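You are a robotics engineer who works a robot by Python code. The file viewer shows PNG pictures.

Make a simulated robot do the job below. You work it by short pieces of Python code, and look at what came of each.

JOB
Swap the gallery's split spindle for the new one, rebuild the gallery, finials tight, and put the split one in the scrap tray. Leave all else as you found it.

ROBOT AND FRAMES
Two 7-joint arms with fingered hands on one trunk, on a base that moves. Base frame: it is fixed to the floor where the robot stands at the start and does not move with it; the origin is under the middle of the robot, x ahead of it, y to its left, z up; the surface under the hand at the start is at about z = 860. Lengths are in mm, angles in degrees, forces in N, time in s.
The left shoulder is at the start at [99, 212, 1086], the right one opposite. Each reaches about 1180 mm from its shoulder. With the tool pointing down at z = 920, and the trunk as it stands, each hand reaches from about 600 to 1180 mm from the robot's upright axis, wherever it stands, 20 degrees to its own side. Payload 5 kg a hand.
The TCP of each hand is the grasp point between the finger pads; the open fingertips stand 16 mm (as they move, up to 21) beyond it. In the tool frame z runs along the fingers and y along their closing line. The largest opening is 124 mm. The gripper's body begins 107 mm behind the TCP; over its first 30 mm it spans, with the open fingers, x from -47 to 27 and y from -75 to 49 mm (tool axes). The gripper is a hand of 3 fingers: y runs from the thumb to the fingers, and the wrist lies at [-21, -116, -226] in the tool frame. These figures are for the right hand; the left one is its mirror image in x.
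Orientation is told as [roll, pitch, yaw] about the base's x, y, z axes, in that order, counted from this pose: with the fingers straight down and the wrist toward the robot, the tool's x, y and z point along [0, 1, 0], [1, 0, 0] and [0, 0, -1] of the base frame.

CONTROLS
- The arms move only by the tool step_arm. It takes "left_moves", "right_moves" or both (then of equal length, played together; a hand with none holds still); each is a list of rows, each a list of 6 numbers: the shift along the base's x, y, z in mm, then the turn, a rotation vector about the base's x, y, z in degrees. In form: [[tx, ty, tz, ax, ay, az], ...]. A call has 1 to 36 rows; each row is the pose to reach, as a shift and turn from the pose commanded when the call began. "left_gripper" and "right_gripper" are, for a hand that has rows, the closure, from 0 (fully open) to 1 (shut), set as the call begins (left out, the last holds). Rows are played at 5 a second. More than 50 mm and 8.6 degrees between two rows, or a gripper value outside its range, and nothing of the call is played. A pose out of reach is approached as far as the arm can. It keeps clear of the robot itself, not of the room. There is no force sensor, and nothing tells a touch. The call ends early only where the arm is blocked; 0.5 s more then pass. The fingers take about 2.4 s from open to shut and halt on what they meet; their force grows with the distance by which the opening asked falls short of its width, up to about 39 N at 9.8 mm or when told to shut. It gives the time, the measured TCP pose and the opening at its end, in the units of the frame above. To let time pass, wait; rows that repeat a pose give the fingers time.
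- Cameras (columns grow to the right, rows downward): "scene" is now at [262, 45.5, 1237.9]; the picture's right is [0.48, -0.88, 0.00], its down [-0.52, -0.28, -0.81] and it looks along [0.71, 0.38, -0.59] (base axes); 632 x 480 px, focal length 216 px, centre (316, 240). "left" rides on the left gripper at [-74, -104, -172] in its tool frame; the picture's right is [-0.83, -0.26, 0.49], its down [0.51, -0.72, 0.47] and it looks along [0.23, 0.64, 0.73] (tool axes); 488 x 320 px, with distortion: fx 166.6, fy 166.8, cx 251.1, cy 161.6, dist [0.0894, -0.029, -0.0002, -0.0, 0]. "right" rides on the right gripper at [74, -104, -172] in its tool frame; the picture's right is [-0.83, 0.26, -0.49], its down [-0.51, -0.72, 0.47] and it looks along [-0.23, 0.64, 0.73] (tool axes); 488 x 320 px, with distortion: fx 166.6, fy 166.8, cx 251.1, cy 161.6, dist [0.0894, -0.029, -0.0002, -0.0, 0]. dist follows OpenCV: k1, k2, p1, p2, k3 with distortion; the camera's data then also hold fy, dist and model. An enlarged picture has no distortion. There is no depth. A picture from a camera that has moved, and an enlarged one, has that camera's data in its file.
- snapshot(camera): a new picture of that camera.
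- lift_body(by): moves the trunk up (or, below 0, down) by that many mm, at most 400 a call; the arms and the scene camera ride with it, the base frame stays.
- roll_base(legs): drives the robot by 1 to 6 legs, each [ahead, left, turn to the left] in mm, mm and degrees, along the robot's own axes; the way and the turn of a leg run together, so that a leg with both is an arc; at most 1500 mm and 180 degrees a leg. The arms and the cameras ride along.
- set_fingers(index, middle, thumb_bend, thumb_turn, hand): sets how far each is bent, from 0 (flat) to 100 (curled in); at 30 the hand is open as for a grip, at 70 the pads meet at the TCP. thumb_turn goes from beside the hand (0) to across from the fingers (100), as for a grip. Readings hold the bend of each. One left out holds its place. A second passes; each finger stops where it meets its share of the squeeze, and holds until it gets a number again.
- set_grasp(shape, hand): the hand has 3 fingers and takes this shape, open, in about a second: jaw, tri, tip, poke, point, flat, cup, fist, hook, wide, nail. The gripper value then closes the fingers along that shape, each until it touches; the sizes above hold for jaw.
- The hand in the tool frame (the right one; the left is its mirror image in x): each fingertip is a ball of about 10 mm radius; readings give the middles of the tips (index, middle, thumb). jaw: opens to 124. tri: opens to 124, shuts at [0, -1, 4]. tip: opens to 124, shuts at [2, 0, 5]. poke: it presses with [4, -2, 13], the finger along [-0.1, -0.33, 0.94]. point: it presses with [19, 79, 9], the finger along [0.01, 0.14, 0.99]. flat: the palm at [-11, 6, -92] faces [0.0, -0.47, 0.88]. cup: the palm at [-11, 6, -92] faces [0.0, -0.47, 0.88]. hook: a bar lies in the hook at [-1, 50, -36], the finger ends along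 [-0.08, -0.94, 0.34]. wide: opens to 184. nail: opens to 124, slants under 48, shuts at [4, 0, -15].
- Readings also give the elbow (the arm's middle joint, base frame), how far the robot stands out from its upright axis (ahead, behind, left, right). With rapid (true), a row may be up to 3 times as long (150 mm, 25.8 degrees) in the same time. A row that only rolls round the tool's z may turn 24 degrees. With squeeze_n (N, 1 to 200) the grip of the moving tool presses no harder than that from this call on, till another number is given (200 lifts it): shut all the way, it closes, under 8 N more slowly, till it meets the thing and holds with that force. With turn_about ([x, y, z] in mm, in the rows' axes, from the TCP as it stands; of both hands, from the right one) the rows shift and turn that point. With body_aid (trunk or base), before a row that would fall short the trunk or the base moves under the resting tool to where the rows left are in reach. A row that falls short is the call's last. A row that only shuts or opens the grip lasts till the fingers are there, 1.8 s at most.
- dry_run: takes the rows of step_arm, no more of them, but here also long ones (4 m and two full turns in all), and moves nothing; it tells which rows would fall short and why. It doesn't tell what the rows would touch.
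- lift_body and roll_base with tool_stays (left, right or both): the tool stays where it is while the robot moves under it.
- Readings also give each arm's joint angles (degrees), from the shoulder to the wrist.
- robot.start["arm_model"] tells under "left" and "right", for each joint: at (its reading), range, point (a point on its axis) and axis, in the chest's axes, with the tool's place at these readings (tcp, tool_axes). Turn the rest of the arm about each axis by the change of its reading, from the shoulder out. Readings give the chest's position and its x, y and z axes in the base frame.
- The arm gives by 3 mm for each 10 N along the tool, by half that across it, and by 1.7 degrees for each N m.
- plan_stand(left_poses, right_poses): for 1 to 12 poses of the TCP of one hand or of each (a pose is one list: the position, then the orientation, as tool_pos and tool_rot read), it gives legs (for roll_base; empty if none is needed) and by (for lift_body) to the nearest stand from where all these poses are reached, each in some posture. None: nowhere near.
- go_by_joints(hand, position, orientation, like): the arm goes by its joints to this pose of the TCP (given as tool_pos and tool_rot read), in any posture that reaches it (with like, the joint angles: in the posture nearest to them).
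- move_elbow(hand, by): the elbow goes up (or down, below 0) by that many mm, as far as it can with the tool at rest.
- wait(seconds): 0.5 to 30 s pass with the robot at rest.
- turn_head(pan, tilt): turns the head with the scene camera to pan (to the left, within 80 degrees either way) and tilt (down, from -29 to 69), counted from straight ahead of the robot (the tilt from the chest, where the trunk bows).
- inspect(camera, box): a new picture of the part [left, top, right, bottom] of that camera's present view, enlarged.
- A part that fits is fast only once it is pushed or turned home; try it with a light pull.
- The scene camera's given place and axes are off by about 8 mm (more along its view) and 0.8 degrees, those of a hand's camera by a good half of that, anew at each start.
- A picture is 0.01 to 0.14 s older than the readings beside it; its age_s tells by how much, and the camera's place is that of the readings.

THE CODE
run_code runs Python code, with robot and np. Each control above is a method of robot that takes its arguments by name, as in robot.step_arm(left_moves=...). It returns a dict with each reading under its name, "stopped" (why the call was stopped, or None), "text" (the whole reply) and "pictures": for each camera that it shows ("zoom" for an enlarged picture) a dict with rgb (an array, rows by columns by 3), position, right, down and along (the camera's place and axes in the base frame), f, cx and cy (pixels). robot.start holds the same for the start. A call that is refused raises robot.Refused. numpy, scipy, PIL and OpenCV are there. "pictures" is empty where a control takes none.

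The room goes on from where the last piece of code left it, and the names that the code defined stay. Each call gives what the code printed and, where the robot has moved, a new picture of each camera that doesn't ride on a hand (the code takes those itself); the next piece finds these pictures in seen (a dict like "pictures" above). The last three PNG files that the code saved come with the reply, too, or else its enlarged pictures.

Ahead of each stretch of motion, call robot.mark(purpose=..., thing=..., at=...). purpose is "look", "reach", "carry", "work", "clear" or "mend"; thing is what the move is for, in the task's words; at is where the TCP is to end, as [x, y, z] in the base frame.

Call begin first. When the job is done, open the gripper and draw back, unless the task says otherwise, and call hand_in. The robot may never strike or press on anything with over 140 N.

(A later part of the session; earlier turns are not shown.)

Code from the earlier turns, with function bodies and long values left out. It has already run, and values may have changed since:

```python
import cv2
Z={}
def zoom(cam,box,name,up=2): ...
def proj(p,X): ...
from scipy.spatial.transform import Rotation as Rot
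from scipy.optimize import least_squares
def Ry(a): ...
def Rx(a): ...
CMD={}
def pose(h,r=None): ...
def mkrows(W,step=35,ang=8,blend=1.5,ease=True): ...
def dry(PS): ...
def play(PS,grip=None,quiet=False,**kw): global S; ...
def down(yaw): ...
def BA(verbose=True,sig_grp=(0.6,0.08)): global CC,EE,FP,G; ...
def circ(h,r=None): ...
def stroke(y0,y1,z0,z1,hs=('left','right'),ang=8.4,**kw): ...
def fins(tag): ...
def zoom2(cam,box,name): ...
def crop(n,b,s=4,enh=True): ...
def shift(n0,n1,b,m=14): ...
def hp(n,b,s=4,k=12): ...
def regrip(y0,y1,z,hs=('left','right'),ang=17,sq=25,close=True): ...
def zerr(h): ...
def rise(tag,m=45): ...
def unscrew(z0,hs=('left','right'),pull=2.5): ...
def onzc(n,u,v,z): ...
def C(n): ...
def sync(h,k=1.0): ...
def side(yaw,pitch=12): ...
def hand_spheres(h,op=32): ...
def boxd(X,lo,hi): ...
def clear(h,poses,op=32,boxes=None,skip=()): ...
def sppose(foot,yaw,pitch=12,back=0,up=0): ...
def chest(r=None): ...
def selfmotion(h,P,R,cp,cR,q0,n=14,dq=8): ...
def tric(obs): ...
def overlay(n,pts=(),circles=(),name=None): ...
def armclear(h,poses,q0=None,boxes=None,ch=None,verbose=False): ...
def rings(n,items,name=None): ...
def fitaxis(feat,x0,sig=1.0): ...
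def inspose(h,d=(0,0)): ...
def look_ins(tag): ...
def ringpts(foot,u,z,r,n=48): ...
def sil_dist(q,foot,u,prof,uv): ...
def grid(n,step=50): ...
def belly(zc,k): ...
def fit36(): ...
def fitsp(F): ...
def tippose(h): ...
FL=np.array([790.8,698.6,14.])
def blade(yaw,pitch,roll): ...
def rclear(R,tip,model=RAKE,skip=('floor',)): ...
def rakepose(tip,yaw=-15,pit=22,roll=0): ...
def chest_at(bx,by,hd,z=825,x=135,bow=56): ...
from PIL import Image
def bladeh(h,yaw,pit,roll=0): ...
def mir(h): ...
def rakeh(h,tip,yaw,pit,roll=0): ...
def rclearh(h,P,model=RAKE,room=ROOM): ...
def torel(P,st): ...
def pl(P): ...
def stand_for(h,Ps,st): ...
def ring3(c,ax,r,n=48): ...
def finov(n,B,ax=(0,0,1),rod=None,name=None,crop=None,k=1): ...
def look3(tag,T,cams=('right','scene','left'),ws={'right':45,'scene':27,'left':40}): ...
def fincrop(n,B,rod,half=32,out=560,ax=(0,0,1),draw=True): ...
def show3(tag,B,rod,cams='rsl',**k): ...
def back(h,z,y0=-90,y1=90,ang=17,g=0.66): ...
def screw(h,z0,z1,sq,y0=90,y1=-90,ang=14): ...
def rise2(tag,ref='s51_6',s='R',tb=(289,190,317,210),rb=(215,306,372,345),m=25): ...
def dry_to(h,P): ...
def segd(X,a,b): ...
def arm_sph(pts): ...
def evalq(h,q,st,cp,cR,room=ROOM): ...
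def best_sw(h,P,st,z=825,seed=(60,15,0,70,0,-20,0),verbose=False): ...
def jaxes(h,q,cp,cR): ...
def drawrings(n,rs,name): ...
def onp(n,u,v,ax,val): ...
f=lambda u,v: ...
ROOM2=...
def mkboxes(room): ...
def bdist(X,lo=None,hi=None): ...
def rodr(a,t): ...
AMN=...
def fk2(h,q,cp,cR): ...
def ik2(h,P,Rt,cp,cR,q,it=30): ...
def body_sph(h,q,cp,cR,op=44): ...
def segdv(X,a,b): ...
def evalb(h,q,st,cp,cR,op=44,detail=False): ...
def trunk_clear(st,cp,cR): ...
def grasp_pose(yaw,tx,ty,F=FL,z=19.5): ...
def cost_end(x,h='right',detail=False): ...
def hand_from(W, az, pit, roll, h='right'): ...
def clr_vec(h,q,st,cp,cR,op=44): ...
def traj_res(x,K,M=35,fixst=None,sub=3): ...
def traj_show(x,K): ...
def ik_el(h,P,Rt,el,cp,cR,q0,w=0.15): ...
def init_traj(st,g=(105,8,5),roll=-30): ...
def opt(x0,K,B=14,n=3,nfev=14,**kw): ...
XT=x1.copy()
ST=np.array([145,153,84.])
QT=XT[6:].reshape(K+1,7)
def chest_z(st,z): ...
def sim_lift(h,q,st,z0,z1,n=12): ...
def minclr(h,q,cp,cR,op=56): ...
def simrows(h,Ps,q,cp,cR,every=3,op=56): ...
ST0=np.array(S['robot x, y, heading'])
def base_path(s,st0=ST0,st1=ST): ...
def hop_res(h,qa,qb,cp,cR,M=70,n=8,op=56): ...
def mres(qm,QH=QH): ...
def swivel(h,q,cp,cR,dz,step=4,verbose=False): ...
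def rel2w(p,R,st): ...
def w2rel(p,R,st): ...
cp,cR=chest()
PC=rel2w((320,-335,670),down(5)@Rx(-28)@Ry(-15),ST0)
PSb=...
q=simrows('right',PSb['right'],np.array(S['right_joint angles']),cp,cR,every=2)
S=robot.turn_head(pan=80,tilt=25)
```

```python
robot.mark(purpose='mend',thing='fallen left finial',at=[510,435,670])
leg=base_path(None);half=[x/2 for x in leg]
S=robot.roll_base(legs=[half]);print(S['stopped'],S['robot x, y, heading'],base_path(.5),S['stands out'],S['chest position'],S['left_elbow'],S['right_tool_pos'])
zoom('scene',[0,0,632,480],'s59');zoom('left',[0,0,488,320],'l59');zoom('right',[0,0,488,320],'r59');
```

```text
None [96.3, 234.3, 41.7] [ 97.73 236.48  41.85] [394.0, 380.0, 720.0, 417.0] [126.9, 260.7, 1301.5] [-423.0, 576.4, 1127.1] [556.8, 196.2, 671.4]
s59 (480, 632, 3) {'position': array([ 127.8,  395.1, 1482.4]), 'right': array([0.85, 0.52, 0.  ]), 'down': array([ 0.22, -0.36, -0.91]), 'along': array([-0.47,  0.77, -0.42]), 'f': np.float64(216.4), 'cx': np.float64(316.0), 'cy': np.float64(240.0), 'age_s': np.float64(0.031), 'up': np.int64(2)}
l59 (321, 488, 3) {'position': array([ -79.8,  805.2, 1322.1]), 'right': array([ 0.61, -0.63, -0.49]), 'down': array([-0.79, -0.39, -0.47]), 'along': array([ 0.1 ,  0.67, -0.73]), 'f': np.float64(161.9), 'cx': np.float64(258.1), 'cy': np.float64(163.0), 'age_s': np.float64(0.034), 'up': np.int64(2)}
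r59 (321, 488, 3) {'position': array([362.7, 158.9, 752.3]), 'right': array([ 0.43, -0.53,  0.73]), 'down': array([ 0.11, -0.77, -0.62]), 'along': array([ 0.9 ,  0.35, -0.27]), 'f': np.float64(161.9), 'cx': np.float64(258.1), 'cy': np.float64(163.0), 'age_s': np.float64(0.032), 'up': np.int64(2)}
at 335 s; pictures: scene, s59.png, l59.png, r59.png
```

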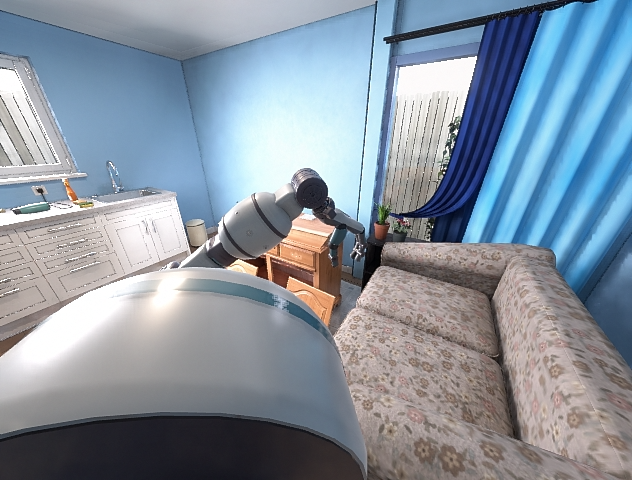

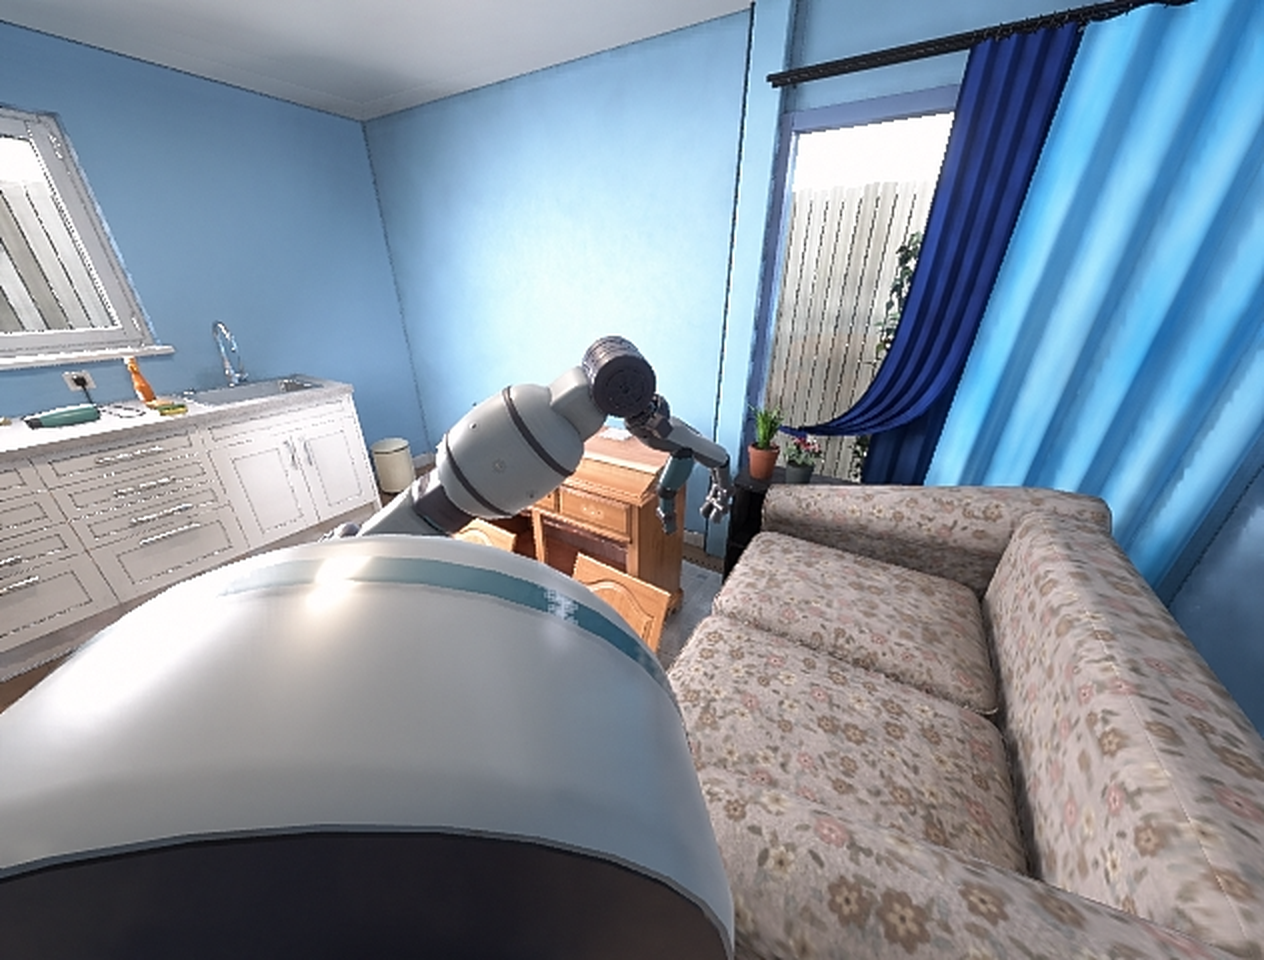

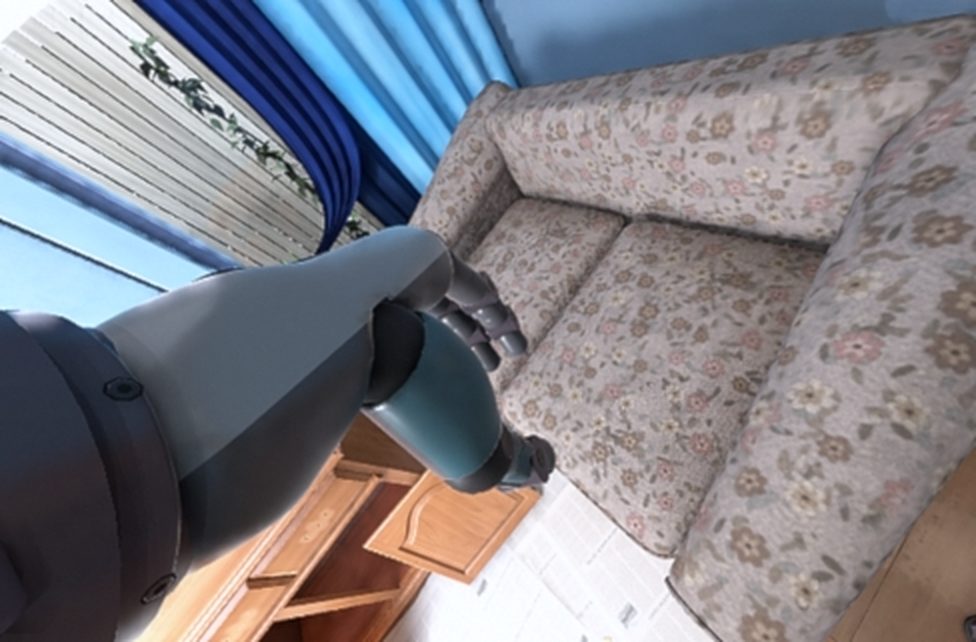

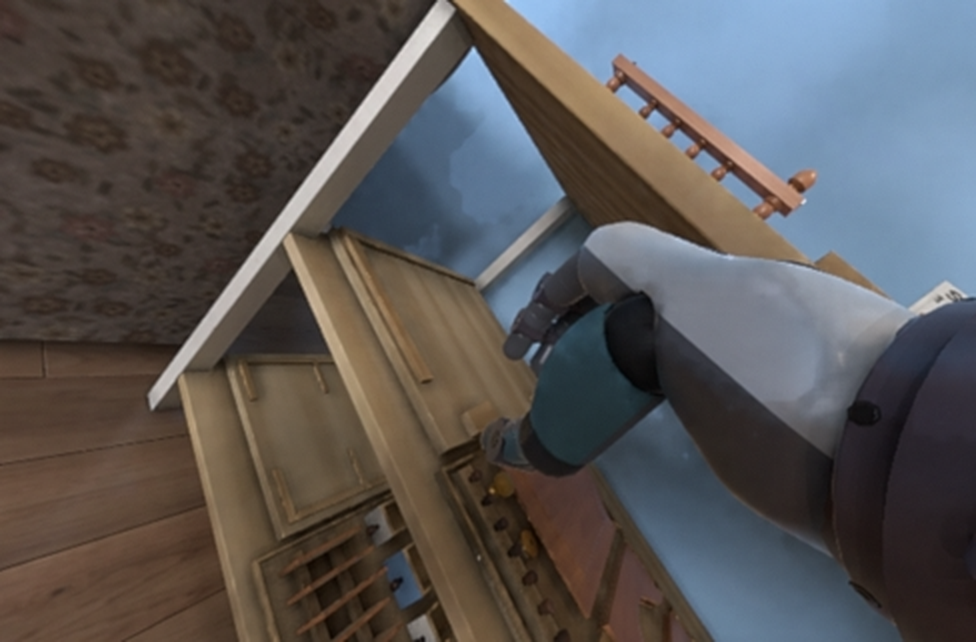

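```python
zoom('right',[55,95,255,300],'r59b')
b=np.array(S['robot x, y, heading'])
S=robot.roll_base(legs=[base_path(None,b,ST)]);print(S['stopped'],S['robot x, y, heading'],S['stands out'],S['chest position'],S['left_elbow'],S['right_tool_pos'],S['right_elbow'])
S=robot.turn_head(pan=-45,tilt=55)
zoom('left',[0,0,488,320],'l60');zoom('right',[0,0,488,320],'r60');
```

```text
r59b (321, 488, 3) {'position': array([362.7, 158.9, 752.3]), 'right': array([ 0.43, -0.53,  0.73]), 'down': array([ 0.11, -0.77, -0.62]), 'along': array([ 0.9 ,  0.35, -0.27]), 'f': np.float64(270.2), 'cx': np.float64(389.9), 'cy': np.float64(106.2), 'age_s': np.float64(0.032), 'up': np.int64(2)}
None [146.4, 153.9, 83.9] [394.0, 380.0, 720.0, 417.0] [151.2, 192.4, 1302.4] [-468.5, 54.8, 1130.0] [512.7, 434.5, 670.6] [424.9, -172.9, 989.6]
l60 (321, 488, 3) {'position': array([-367.4,  455.6, 1322. ]), 'right': array([ 0.87, -0.06, -0.49]), 'down': array([-0.32, -0.82, -0.47]), 'along': array([-0.37,  0.57, -0.73]), 'f': np.float64(161.9), 'cx': np.float64(258.1), 'cy': np.float64(163.0), 'age_s': np.float64(0.024), 'up': np.int64(2)}
r60 (321, 488, 3) {'position': array([396.3, 274.1, 752.4]), 'right': array([ 0.67, -0.1 ,  0.73]), 'down': array([ 0.6 , -0.5 , -0.62]), 'along': array([ 0.43,  0.86, -0.27]), 'f': np.float64(161.9), 'cx': np.float64(258.1), 'cy': np.float64(163.0), 'age_s': np.float64(0.021), 'up': np.int64(2)}
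at 340 s; pictures: scene, r59b.png, l60.png, r60.png
```

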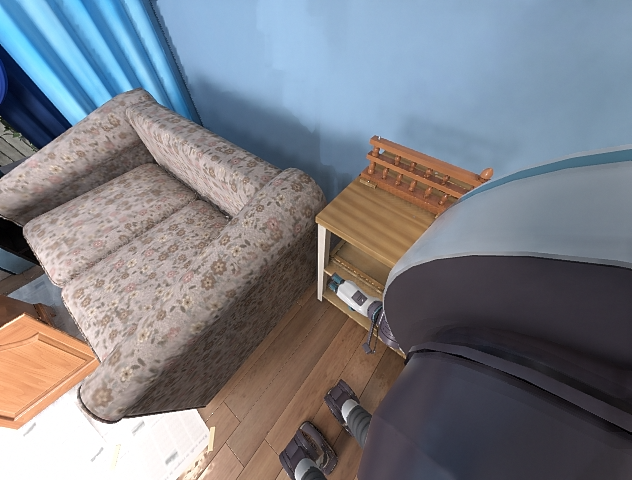

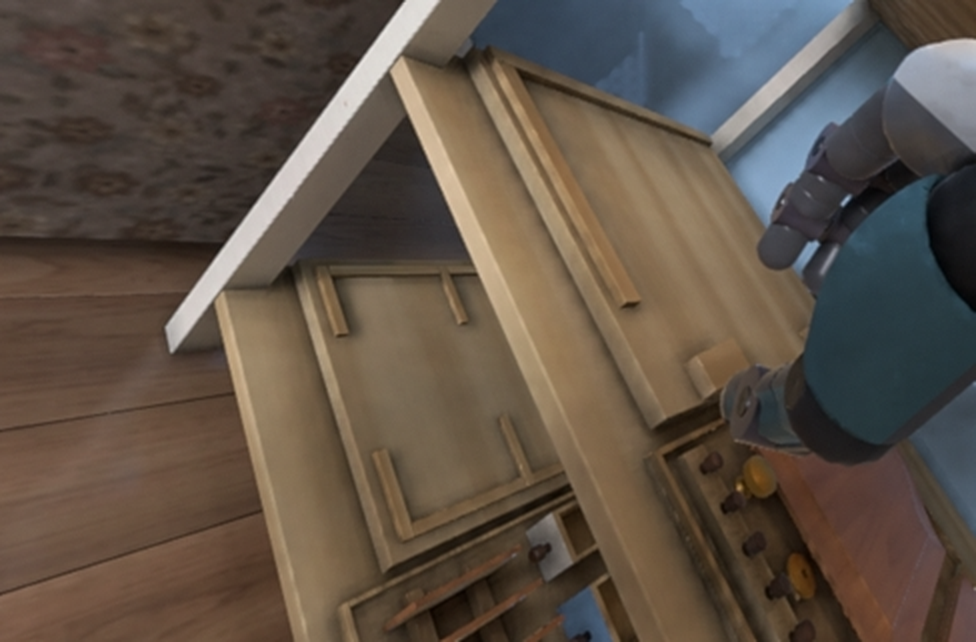

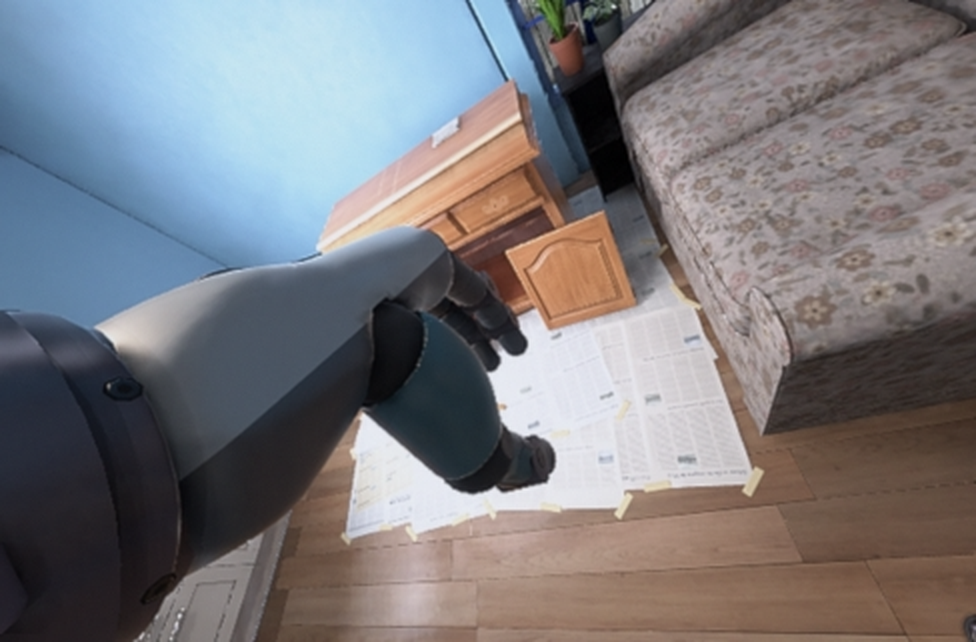

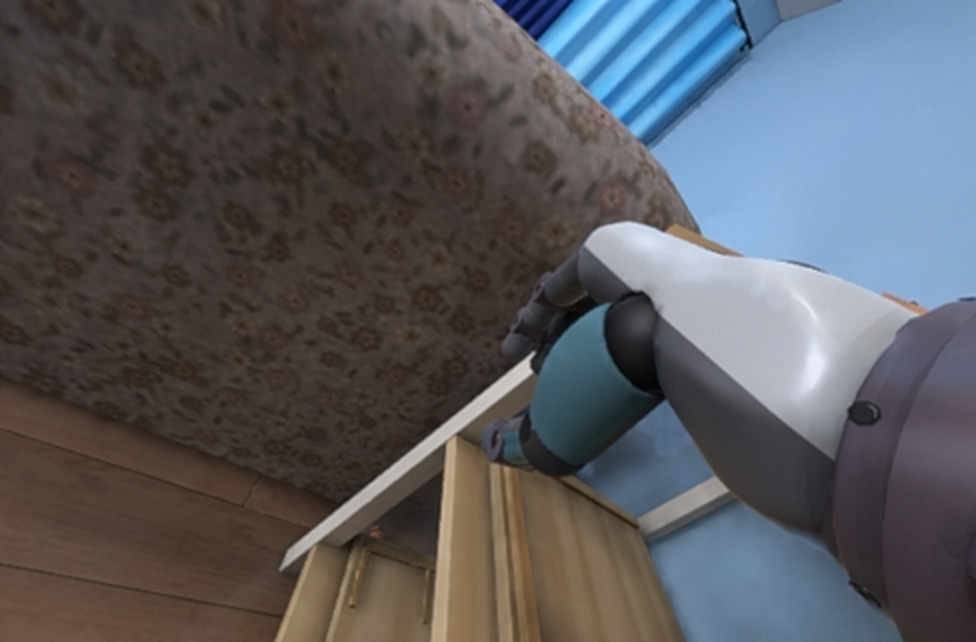

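```python
zoom('right',[135,225,245,315],'r60b');overlay('r60b',circles=[(FL,14)])
zoom('right',[165,250,210,282],'r60c');overlay('r60c',circles=[(FL,14)])
def boxov(n,room,keys,name=None):
    p=Z[n];up=p.get('up',1);im=cv2.resize(p['rgb'],None,fx=up,fy=up,interpolation=cv2.INTER_CUBIC).copy();q=C(n)
    for k in keys:
        lo,hi=[np.array(v,float) for v in room[k]]
        for ax in range(3):
            o=[i for i in range(3) if i!=ax]
            for a in(lo,hi):
                for b in(lo,hi):
                    X=np.zeros((40,3));X[:,ax]=np.linspace(lo[ax],hi[ax],40);X[:,o[0]]=a[o[0]];X[:,o[1]]=b[o[1]]
                    X=X[(X-q['position'])@q['along']>30]
                    if len(X)>1: cv2.polylines(im,[np.round(np.clip(proj(q,X),-9000,9000)*8).astype(np.int32)],False,(0,255,0),1,cv2.LINE_AA,3)
    Image.fromarray(im).save((name or n+'x')+'.png')
boxov('r59b',ROOM2,['leg','shelf1','jig','shelf2']);boxov('r60b',ROOM2,['leg','shelf1','jig','shelf2'])
```

```text
r60b (321, 488, 3) {'position': array([396.3, 274.1, 752.4]), 'right': array([ 0.67, -0.1 ,  0.73]), 'down': array([ 0.6 , -0.5 , -0.62]), 'along': array([ 0.43,  0.86, -0.27]), 'f': np.float64(629.3), 'cx': np.float64(465.2), 'cy': np.float64(-229.7), 'age_s': np.float64(0.021), 'up': np.int64(2)}
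r60c (321, 488, 3) {'position': array([396.3, 274.1, 752.4]), 'right': array([ 0.67, -0.1 ,  0.73]), 'down': array([ 0.6 , -0.5 , -0.62]), 'along': array([ 0.43,  0.86, -0.27]), 'f': np.float64(1748.7), 'cx': np.float64(886.5), 'cy': np.float64(-893.3), 'age_s': np.float64(0.021), 'up': np.int64(2)}
at 340 s; pictures: r60co.png, r59bx.png, r60bx.png
```

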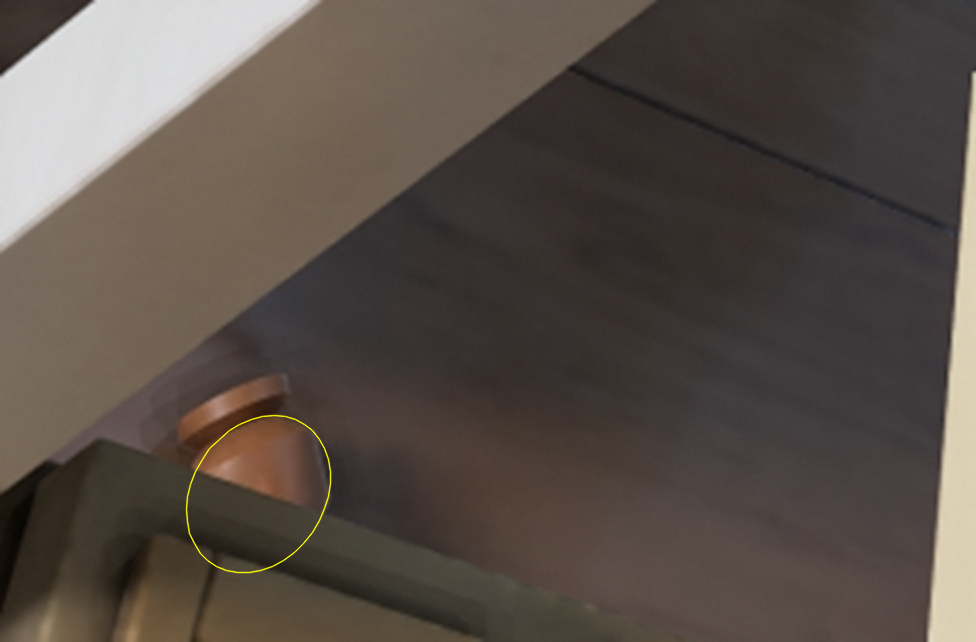

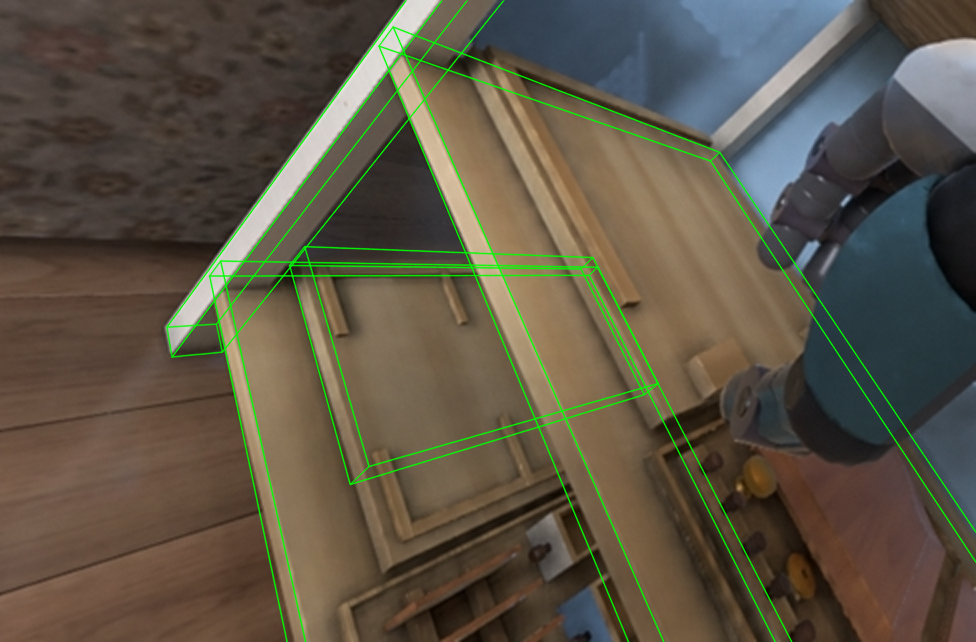

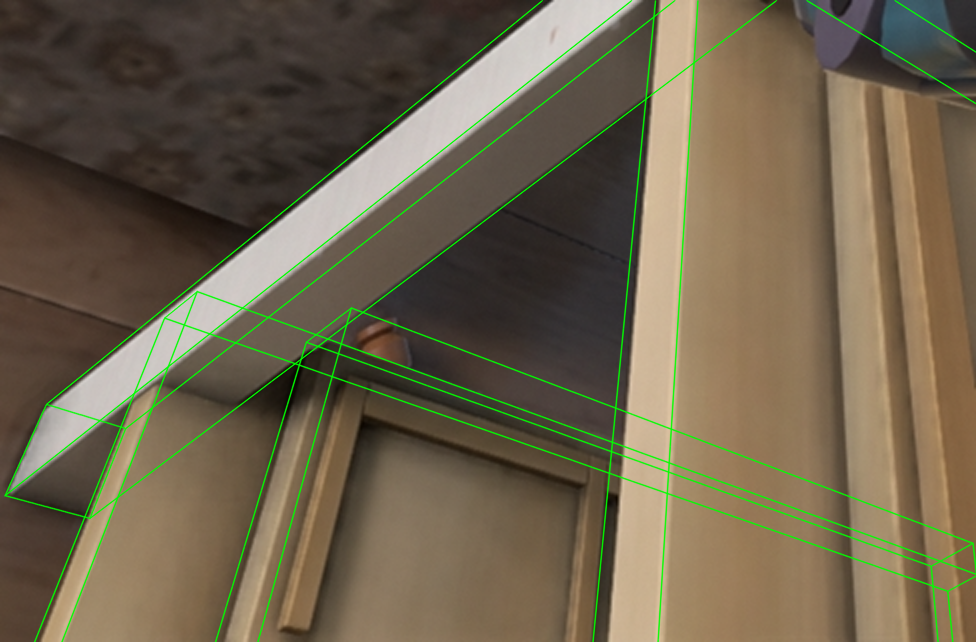

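```python
robot.mark(purpose='mend',thing='fallen left finial',at=[513,435,190])
def st_print():
    print(S['stopped'],'t',S['time_s'],S['robot x, y, heading'],'out',S['stands out'],'chest',S['chest position'],'bow',round(np.degrees(np.arcsin(-S['chest axes'][0][2])),1),S['trunk travel left (down, up)'])
    for h in('left','right'): print(' ',h,S[h+'_tool_pos'],S[h+'_tool_rot'],'el',S[h+'_elbow'],'q',S[h+'_joint angles'],minclr(h,S[h+'_joint angles'],*chest()))
S=robot.lift_body(by=-280);st_print()
zoom('scene',[0,0,632,480],'s61');
```

```text
None t 343.8 [146.4, 153.8, 83.9] out [394.0, 356.0, 711.0, 397.0] chest [157.5, 253.9, 1029.3] bow 39.7 [-204.0, 360.0]
  left [-464.5, 538.9, 870.8] [-0.3, 0.2, 103.9] el [-433.1, 78.6, 819.1] q [-12.3, 43.7, 91.6, 132.8, 79.4, -93.2, 12.2] (146, 'idxP', 'sofa')
  right [512.1, 433.9, 391.1] [-15.0, -27.9, 89.1] el [369.6, -147.6, 741.1] q [-19.9, 4.1, 11.7, 124.7, -9.2, 0.0, 8.0] (95, 'midD', 'shelf2')
s61 (480, 632, 3) {'position': array([ 228.9,  402.1, 1133.9]), 'right': array([ 0.63, -0.78, -0.  ]), 'down': array([-0.64, -0.52, -0.57]), 'along': array([ 0.45,  0.36, -0.82]), 'f': np.float64(216.4), 'cx': np.float64(316.0), 'cy': np.float64(240.0), 'age_s': np.float64(0.048), 'up': np.int64(2)}
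at 344 s; pictures: scene, s61.png
```

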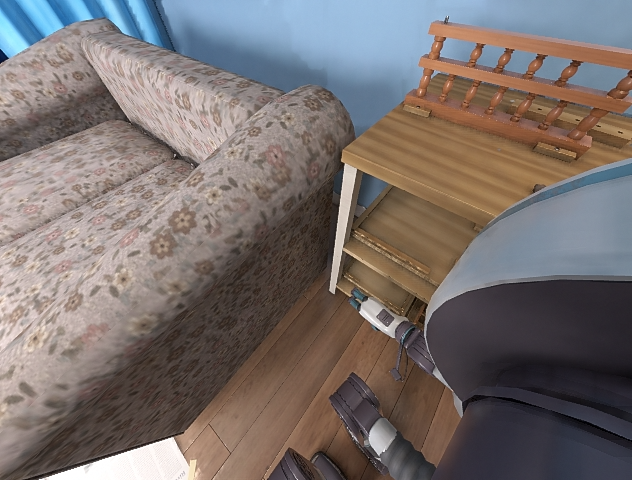

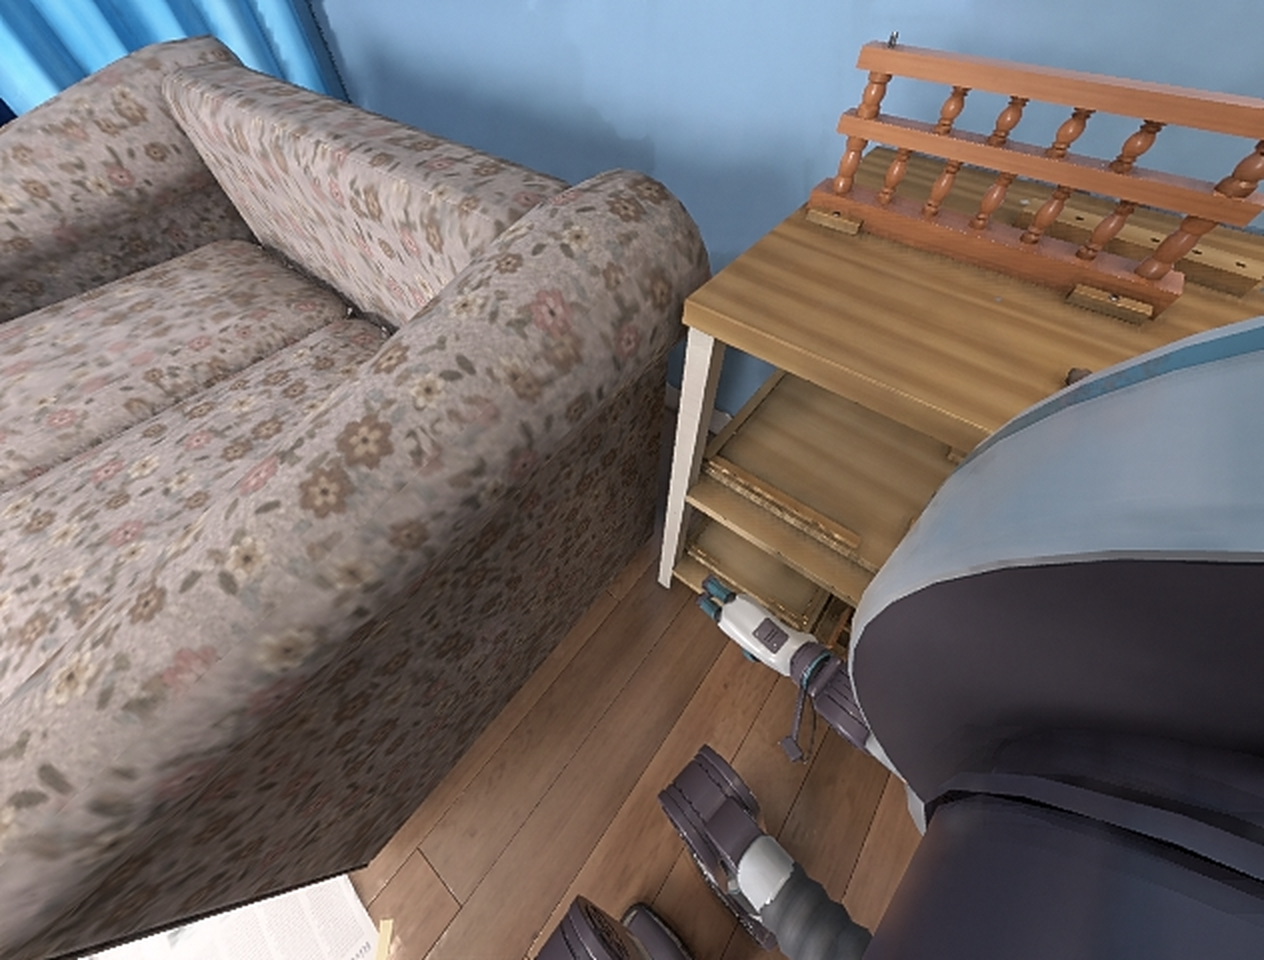

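```python
S=robot.lift_body(by=-200);st_print()
for h in('left','right'): CMD[h]=pose(h)
zoom('scene',[0,0,632,480],'s62');zoom('right',[0,0,488,320],'r62');
```

```text
None t 346.8 [146.4, 153.8, 83.9] out [408.0, 330.0, 704.0, 392.0] chest [163.0, 310.3, 831.9] bow 47.6 [-6.0, 557.0]
  left [-464.3, 538.7, 670.7] [-0.4, 0.3, 103.7] el [-393.5, 72.1, 629.4] q [-10.7, 37.1, 97.9, 134.0, 84.6, -90.5, 7.5] (146, 'idxP', 'sofa')
  right [513.0, 434.3, 190.1] [-14.9, -27.8, 89.0] el [362.0, -121.1, 586.3] q [-17.7, 2.6, 12.6, 123.9, -5.4, 6.7, 4.4] (113, 'thb', 'shelf1')
s62 (480, 632, 3) {'position': array([235.8, 468. , 922.2]), 'right': array([ 0.63, -0.78,  0.  ]), 'down': array([-0.64, -0.52, -0.57]), 'along': array([ 0.45,  0.36, -0.82]), 'f': np.float64(216.4), 'cx': np.float64(316.0), 'cy': np.float64(240.0), 'age_s': np.float64(0.038), 'up': np.int64(2)}
r62 (321, 488, 3) {'position': array([394.5, 275.5, 272. ]), 'right': array([ 0.67, -0.1 ,  0.73]), 'down': array([ 0.6 , -0.5 , -0.62]), 'along': array([ 0.43,  0.86, -0.27]), 'f': np.float64(161.9), 'cx': np.float64(258.1), 'cy': np.float64(163.0), 'age_s': np.float64(0.039), 'up': np.int64(2)}
at 347 s; pictures: scene, s62.png, r62.png
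```

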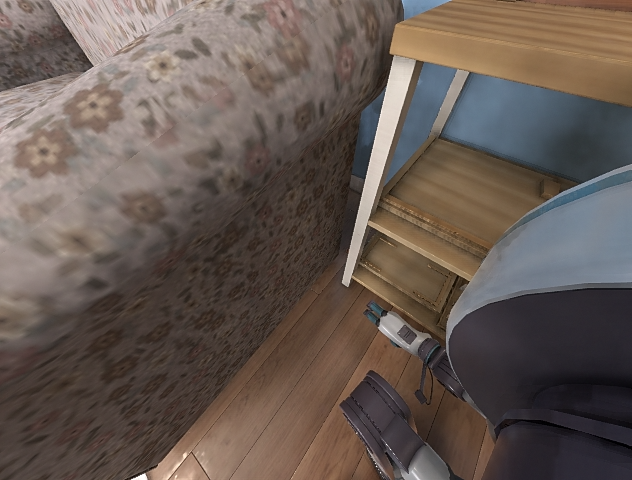

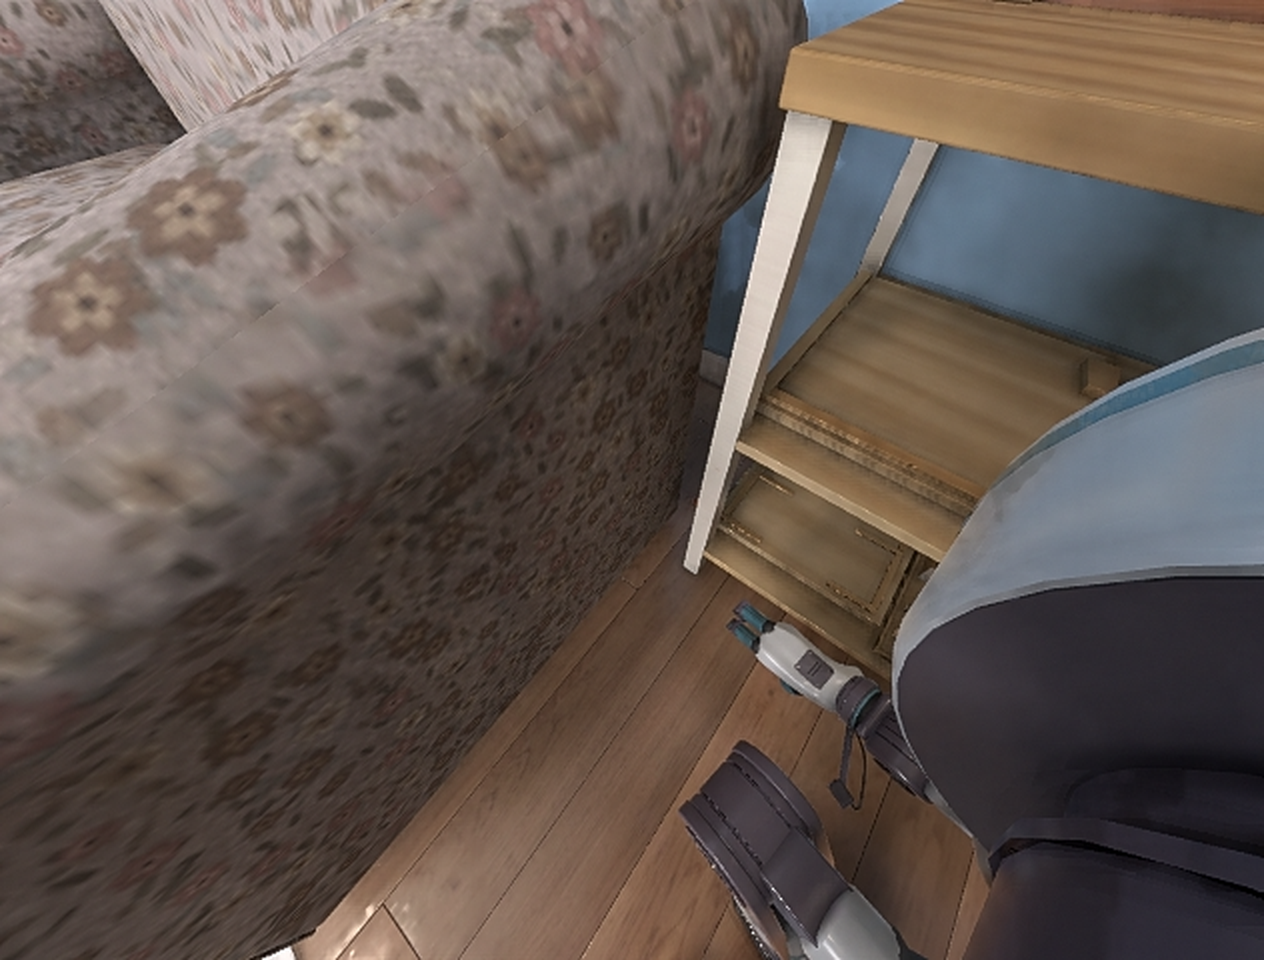

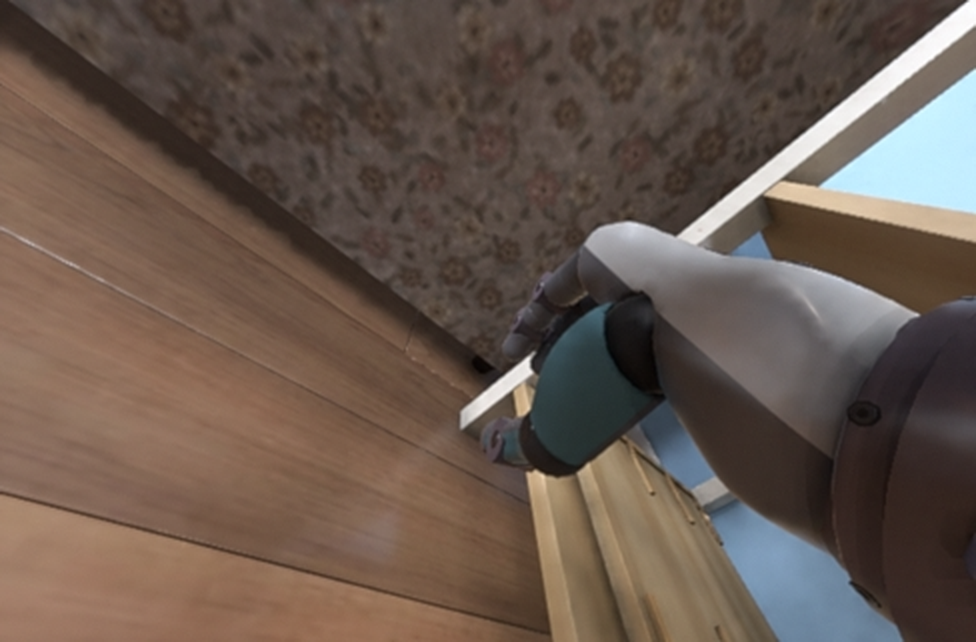

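```python
ROOM4={'leg':([626,597,0],[667,636,830]),'shelf1':([629,-900,100],[1180,632,127]),'jig':([688,262,126],[1135,626,144]),'fence':([702,275,140],[1125,612,161]),'tray1':([685,-400,126],[1135,255,205]),
 'shelf2':([629,-900,452],[1180,634,474]),'stuff2':([685,-900,474],[1135,630,570]),'top':([610,-900,828],[1192,640,860]),'sofa':([-320,646,0],[733,2800,920]),'wall':([1192,-2000,0],[1400,3000,2500]),'floor':([-3000,-3000,-100],[3000,3000,0])}
BN,BLO,BHI=mkboxes(ROOM4);FLR=BN.index('floor')
ST=np.array(S['robot x, y, heading']);CHP=dict(z=831.9,x=157.4,bow=47.6);cp,cR=chest();print(cp,chest_at(*ST,**CHP)[0])
print('knee',[np.round(w2rel(onzc('s62',745,790,z),np.eye(3),ST)[0]) for z in(400,450,500)],[np.round(w2rel(onzc('s62',860,940,z),np.eye(3),ST)[0]) for z in(500,550,600)])
LEG=[(-150,110,600),(225,125,440),(0,130,90)]
qn=np.array(S['right_joint angles']);print(evalb('right',qn,ST,cp,cR,detail=True))
def traj_res2(y,K,M=42,sub=3):
    g=y[:3];Q=np.vstack([qn,y[3:].reshape(K,7)]);rg=AMN['right']['rg'];out=[]
    P,R=grasp_pose(*g)
    p,Rq,_,_=fk2('right',Q[-1],cp,cR);out+=[6*(p-P),20*np.degrees(Rot.from_matrix(Rq@R.T).as_rotvec())]
    p,Rq,_,_=fk2('right',Q[-2],cp,cR);out+=[2*(p[:2]-P[:2]-[0,8]),[2*(p[2]-P[2]-45)],4*np.degrees(Rot.from_matrix(Rq@R.T).as_rotvec())]
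    for k in range(K):
        for s in (np.arange(sub)/sub if k<K-1 else (0,1)):
            q=Q[k]+(Q[k+1]-Q[k])*s;d,ds,X,r=clr_vec('right',q,ST,cp,cR)
            out+=[np.maximum(M-d,0)**1.5/4,np.maximum(5-ds,0)**1.5/5]
    out+=[np.maximum(12-(Q-rg[:,0]),0).ravel()*3,np.maximum(12-(rg[:,1]-Q),0).ravel()*3,(np.diff(Q,axis=0)*[.3,.3,.2,.25,.12,.15,.12]).ravel(),np.maximum(np.abs(g[1:])-[9,12],0)*20,[(g[0]-100)*0.3]]
    return np.concatenate(out)
def opt2(y,K,n=3,**kw):
    for i in range(n):
        b=np.r_[10,4,8,np.full(len(y)-3,14)]
        s=least_squares(traj_res2,y,args=(K,),kwargs=kw,bounds=(y-b,y+b),max_nfev=14,x_scale=b);y=s.x;print('cost',round(s.cost))
    return y
Q0=QT.copy();Q0[:,0]-=8;K=8
y=opt2(np.r_[XT[3:6],Q0.ravel()],K,n=4)
XT2=np.r_[ST,y[:3],qn,y[3:]];traj_show(XT2,K)
```

```text
[163.  310.3 831.9] [163.13 310.31 831.9 ]
knee [array([ 235., -130.,  400.]), array([ 243., -123.,  450.]), array([ 251., -116.,  500.])] [array([ 143., -104.,  500.]), array([164., -98., 550.]), array([184., -92., 600.])]
{'self': (-39, 'ua0.25')}
cost 3095
cost 3057
cost 3035
cost 3023
stand [146. 154.  84.] grasp [105.   9.  12.] trunk 64
0 [-18   3  13 124  -5   7   4] tcp [513 435 192] wr [472 229 335] el [ 360 -119  586] {'self': (-39, 'ua0.25')}
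0.5 [-17  12   9 125 -14   0  13] tcp [506 450 181] wr [492 254 343] el [ 440 -113  585] {'self': (19, 'ua0.25')}
1 [-16  22   6 126 -24  -6  21] tcp [510 461 176] wr [508 277 352] el [518 -96 590] {'shelf2': (41, 'bulb2')}
1.5 [-11  16  12 125 -33 -14  16] tcp [615 491 190] wr [536 312 352] el [478 -82 547] {'shelf1': (43, 'thb'), 'shelf2': (42, 'bulb2'), 'self': (40, 'ua0.25')}
2 [ -5  11  19 124 -43 -22  10] tcp [715 492 221] wr [564 338 356] el [438 -59 507] {'leg': (41, 'midP'), 'fence': (43, 'idx'), 'self': (5, 'ua0.25')}
2.5 [  4  11  22 118 -43 -25  -1] tcp [783 524 221] wr [603 388 339] el [444  -8 457] {'leg': (39, 'kn2'), 'fence': (41, 'idx'), 'shelf2': (40, 'bulb2'), 'self': (4, 'ua0.25')}
3 [ 12  11  25 112 -43 -28 -12] tcp [846 554 228] wr [642 440 329] el [451  49 416] {'fence': (44, 'idx'), 'shelf2': (41, 'bulb2'), 'sofa': (43, 'kn2'), 'self': (4, 'ua0.50')}
3.5 [ 21  11  28 107 -32 -27 -22] tcp [890 596 224] wr [687 485 331] el [462 108 387] {'fence': (39, 'cam'), 'shelf2': (40, 'bulb2'), 'sofa': (40, 'palm'), 'self': (4, 'ua0.50')}
4 [ 29  11  32 102 -20 -26 -33] tcp [930 641 227] wr [731 528 339] el [473 169 367] {'leg': (42, 'wr-'), 'shelf2': (41, 'bulb2'), 'self': (6, 'ua0.50')}
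4.5 [ 35  12  35  96  -6 -28 -41] tcp [956 669 209] wr [770 555 341] el [486 216 358] {'fence': (40, 'thb'), 'shelf2': (42, 'bulb2'), 'self': (10, 'ua0.25')}
5 [ 41  13  38  91   8 -30 -50] tcp [974 704 198] wr [807 581 346] el [498 263 355] {'shelf2': (41, 'bulb2'), 'sofa': (42, 'cam'), 'self': (14, 'ua0.25')}
5.5 [ 46  14  42  85  21 -40 -58] tcp [975 711 160] wr [849 588 344] el [513 300 358] {'shelf1': (43, 'thb'), 'jig': (41, 'thbI'), 'shelf2': (41, 'bulb2'), 'self': (22, 'ua0.25')}
6 [ 51  15  46  79  35 -49 -65] tcp [958 734 142] wr [886 594 342] el [527 335 363] {'shelf2': (41, 'bulb2'), 'self': (30, 'ua0.25')}
6.5 [ 53  16  44  73  38 -66 -65] tcp [875 731  88] wr [887 618 316] el [536 352 368] {'shelf2': (43, 'elb'), 'sofa': (43, 'cam'), 'self': (37, 'ua0.25')}
7 [ 55  17  42  67  40 -82 -65] tcp [794 710  66] wr [886 641 292] el [545 369 374] {'leg': (35, 'bulb2'), 'shelf1': (31, 'thbM'), 'jig': (36, 'thbM'), 'shelf2': (33, 'elb'), 'sofa': (33, 'bulb1'), 'self': (43, 'ua0.25')}
8 [ 55  17  40  61  39 -77 -67] tcp [790 701  21] wr [878 639 251] el [548 370 375] {'leg': (31, 'bulb2'), 'shelf1': (24, 'thbM'), 'jig': (31, 'thbB'), 'fence': (30, 'heel'), 'shelf2': (29, 'elb'), 'sofa': (30, 'idx'), 'floor': (36, 'midP')}
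at 347 s; pictures: none, as the robot has not moved
```

```python
LEG=[(-150,65,590),(225,100,440),(0,105,90)]
print(evalb('right',qn,ST,cp,cR,detail=True))
y=opt2(y,K,n=4)
XT2=np.r_[ST,y[:3],qn,y[3:]];traj_show(XT2,K)
QK=XT2[6:].reshape(K+1,7);KP=[fk2('right',q,cp,cR)[:2] for q in QK]
for k,(P,R) in enumerate(KP):
    j=R@np.array([0,.6,.8]);print(k,'az %.0f pit %.0f'%(np.degrees(np.arctan2(j[1],j[0])),-np.degrees(np.arcsin(j[2]))),'camside z',round(R[2,0],2))
PS=mkrows({'right':KP[1:]},step=25,ang=6)
q=qn.copy()
for i,(P,R) in enumerate(PS['right']):
    q,e=ik2('right',P,R,cp,cR,q)
    if i%3==2 or i==len(PS['right'])-1: print(i,np.round(q).astype(int),np.round(P).astype(int),'el',np.round(fk2('right',q,cp,cR)[2][3]).astype(int),{b:v for b,v in evalb('right',q,ST,cp,cR,detail=True).items() if v[0]<35})
```

```text
{'self': (7, 'ua0.25')}
cost 1286
cost 1278
cost 1273
cost 1268
stand [146. 154.  84.] grasp [105.   9.  12.] trunk 64
0 [-18   3  13 124  -5   7   4] tcp [513 435 192] wr [472 229 335] el [ 360 -119  586] {'self': (7, 'ua0.25')}
0.5 [-11   4  19 122  -6   5  -2] tcp [604 474 204] wr [530 267 333] el [375 -92 542] {'self': (9, 'ua0.25')}
1 [ -5   5  26 120  -6   3  -8] tcp [695 506 232] wr [588 302 341] el [391 -61 502] {'fence': (43, 'thb'), 'self': (13, 'ua0.25')}
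1.5 [  1   5  28 117  -6   0 -15] tcp [747 531 229] wr [619 336 332] el [400 -25 466] {'leg': (41, 'idxP'), 'fence': (41, 'thb'), 'self': (13, 'ua0.25')}
2 [  8   6  31 113  -6  -4 -21] tcp [798 554 230] wr [651 371 327] el [409  15 434] {'fence': (44, 'thb'), 'shelf2': (42, 'bulb2'), 'self': (14, 'ua0.25')}
2.5 [ 14   7  33 110  -4  -7 -27] tcp [839 583 227] wr [679 411 325] el [424  58 407] {'fence': (43, 'thb'), 'shelf2': (41, 'bulb2'), 'self': (19, 'ua0.25')}
3 [ 20   8  34 106  -1 -11 -33] tcp [878 612 228] wr [708 450 327] el [439 103 385] {'fence': (44, 'cam'), 'shelf2': (42, 'bulb2'), 'sofa': (44, 'kn1'), 'self': (24, 'ua0.25')}
3.5 [ 26   9  36 102   4 -16 -39] tcp [908 643 224] wr [737 489 333] el [456 149 369] {'fence': (41, 'thb'), 'shelf2': (43, 'bulb2'), 'self': (29, 'ua0.25')}
4 [ 32  10  37  99  10 -21 -45] tcp [934 676 224] wr [765 527 342] el [472 196 359] {'shelf2': (41, 'bulb2'), 'self': (33, 'ua0.25')}
4.5 [ 37  11  39  94  17 -28 -51] tcp [950 690 197] wr [797 549 343] el [486 234 355] {'jig': (43, 'thb'), 'fence': (43, 'thb'), 'shelf2': (42, 'bulb2'), 'self': (38, 'ua0.25')}
5 [ 42  13  41  89  25 -35 -57] tcp [956 711 176] wr [827 571 345] el [500 272 355] {'shelf2': (41, 'bulb2'), 'sofa': (42, 'cam'), 'self': (43, 'ua0.25')}
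5.5 [ 47  14  44  84  32 -45 -62] tcp [948 720 150] wr [859 581 343] el [513 304 358] {'jig': (43, 'thbI'), 'shelf2': (41, 'bulb2')}
6 [ 51  15  47  79  40 -55 -67] tcp [930 737 138] wr [888 591 341] el [526 335 363] {'shelf2': (41, 'bulb2')}
6.5 [ 53  16  44  73  40 -69 -66] tcp [860 731  91] wr [887 617 316] el [536 352 368] {'shelf2': (43, 'elb'), 'sofa': (43, 'cam')}
7 [ 55  17  42  67  40 -82 -65] tcp [794 710  66] wr [886 641 292] el [545 369 374] {'leg': (35, 'bulb2'), 'shelf1': (31, 'thbM'), 'jig': (36, 'thbM'), 'shelf2': (33, 'elb'), 'sofa': (33, 'bulb1')}
8 [ 55  17  40  61  39 -77 -67] tcp [790 701  21] wr [878 639 251] el [548 370 375] {'leg': (31, 'bulb2'), 'shelf1': (24, 'thbM'), 'jig': (31, 'thbB'), 'fence': (30, 'heel'), 'shelf2': (29, 'elb'), 'sofa': (30, 'idx'), 'floor': (36, 'midP')}
0 az 76 pit 24 camside z -0.23
1 az 65 pit 15 camside z -0.6
2 az 56 pit 13 camside z -0.75
3 az 49 pit 14 camside z -0.81
4 az 47 pit 18 camside z -0.76
5 az 51 pit 31 camside z -0.58
6 az 72 pit 42 camside z -0.26
7 az 124 pit 57 camside z 0.22
8 az 125 pit 60 camside z 0.21
2 [-15   3  17 124  -7   5   2] [564 454 202] el [ 364 -106  564] {'self': (5, 'ua0.25')}
5 [-10   3  22 123  -9   3   0] [632 481 217] el [375 -85 533] {'self': (6, 'ua0.25')}
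8 [ -4   4  26 120 -12   2  -3] [700 508 230] el [390 -56 497] {'self': (11, 'ua0.25')}
11 [  4   6  29 116 -16  -2  -7] [768 540 230] el [407 -11 454] {'self': (16, 'ua0.25')}
14 [ 12   8  31 111 -18  -8  -9] [831 578 229] el [436  42 418] {'self': (30, 'ua0.25')}
17 [ 19  13  30 105 -19 -14 -10] [889 626 227] el [481  98 396] {}
20 [ 26  21  27  98 -13 -22  -9] [934 678 214] el [549 149 397] {'shelf2': (15, 'elb')}
23 [ 28  37  16  89  11 -27  -5] [949 714 171] el [662 177 453] {'shelf2': (-83, 'elb'), 'stuff2': (-51, 'elb')}
26 [ 30  55  -2  80  45 -18  -6] [925 732 138] el [758 210 543] {'shelf2': (-50, 'fa'), 'stuff2': (-109, 'elb')}
29 [ 43  66 -29  76  92 -17 -33] [867 725 104] el [804 270 604] {'shelf2': (-64, 'bulb3'), 'stuff2': (-78, 'fa2')}
32 [ 49  59 -29  67 105 -37 -50] [807 711  67] el [777 296 555] {'shelf1': (30, 'thbM'), 'shelf2': (-43, 'fa'), 'stuff2': (-97, 'elb')}
35 [ 52  54 -31  61 103 -39 -52] [790 700  20] el [756 313 526] {'shelf1': (23, 'thbM'), 'jig': (31, 'thbB'), 'fence': (30, 'heel'), 'shelf2': (-61, 'fa2'), 'stuff2': (-126, 'elb'), 'sofa': (30, 'idx')}
at 347 s; pictures: none, as the robot has not moved
```

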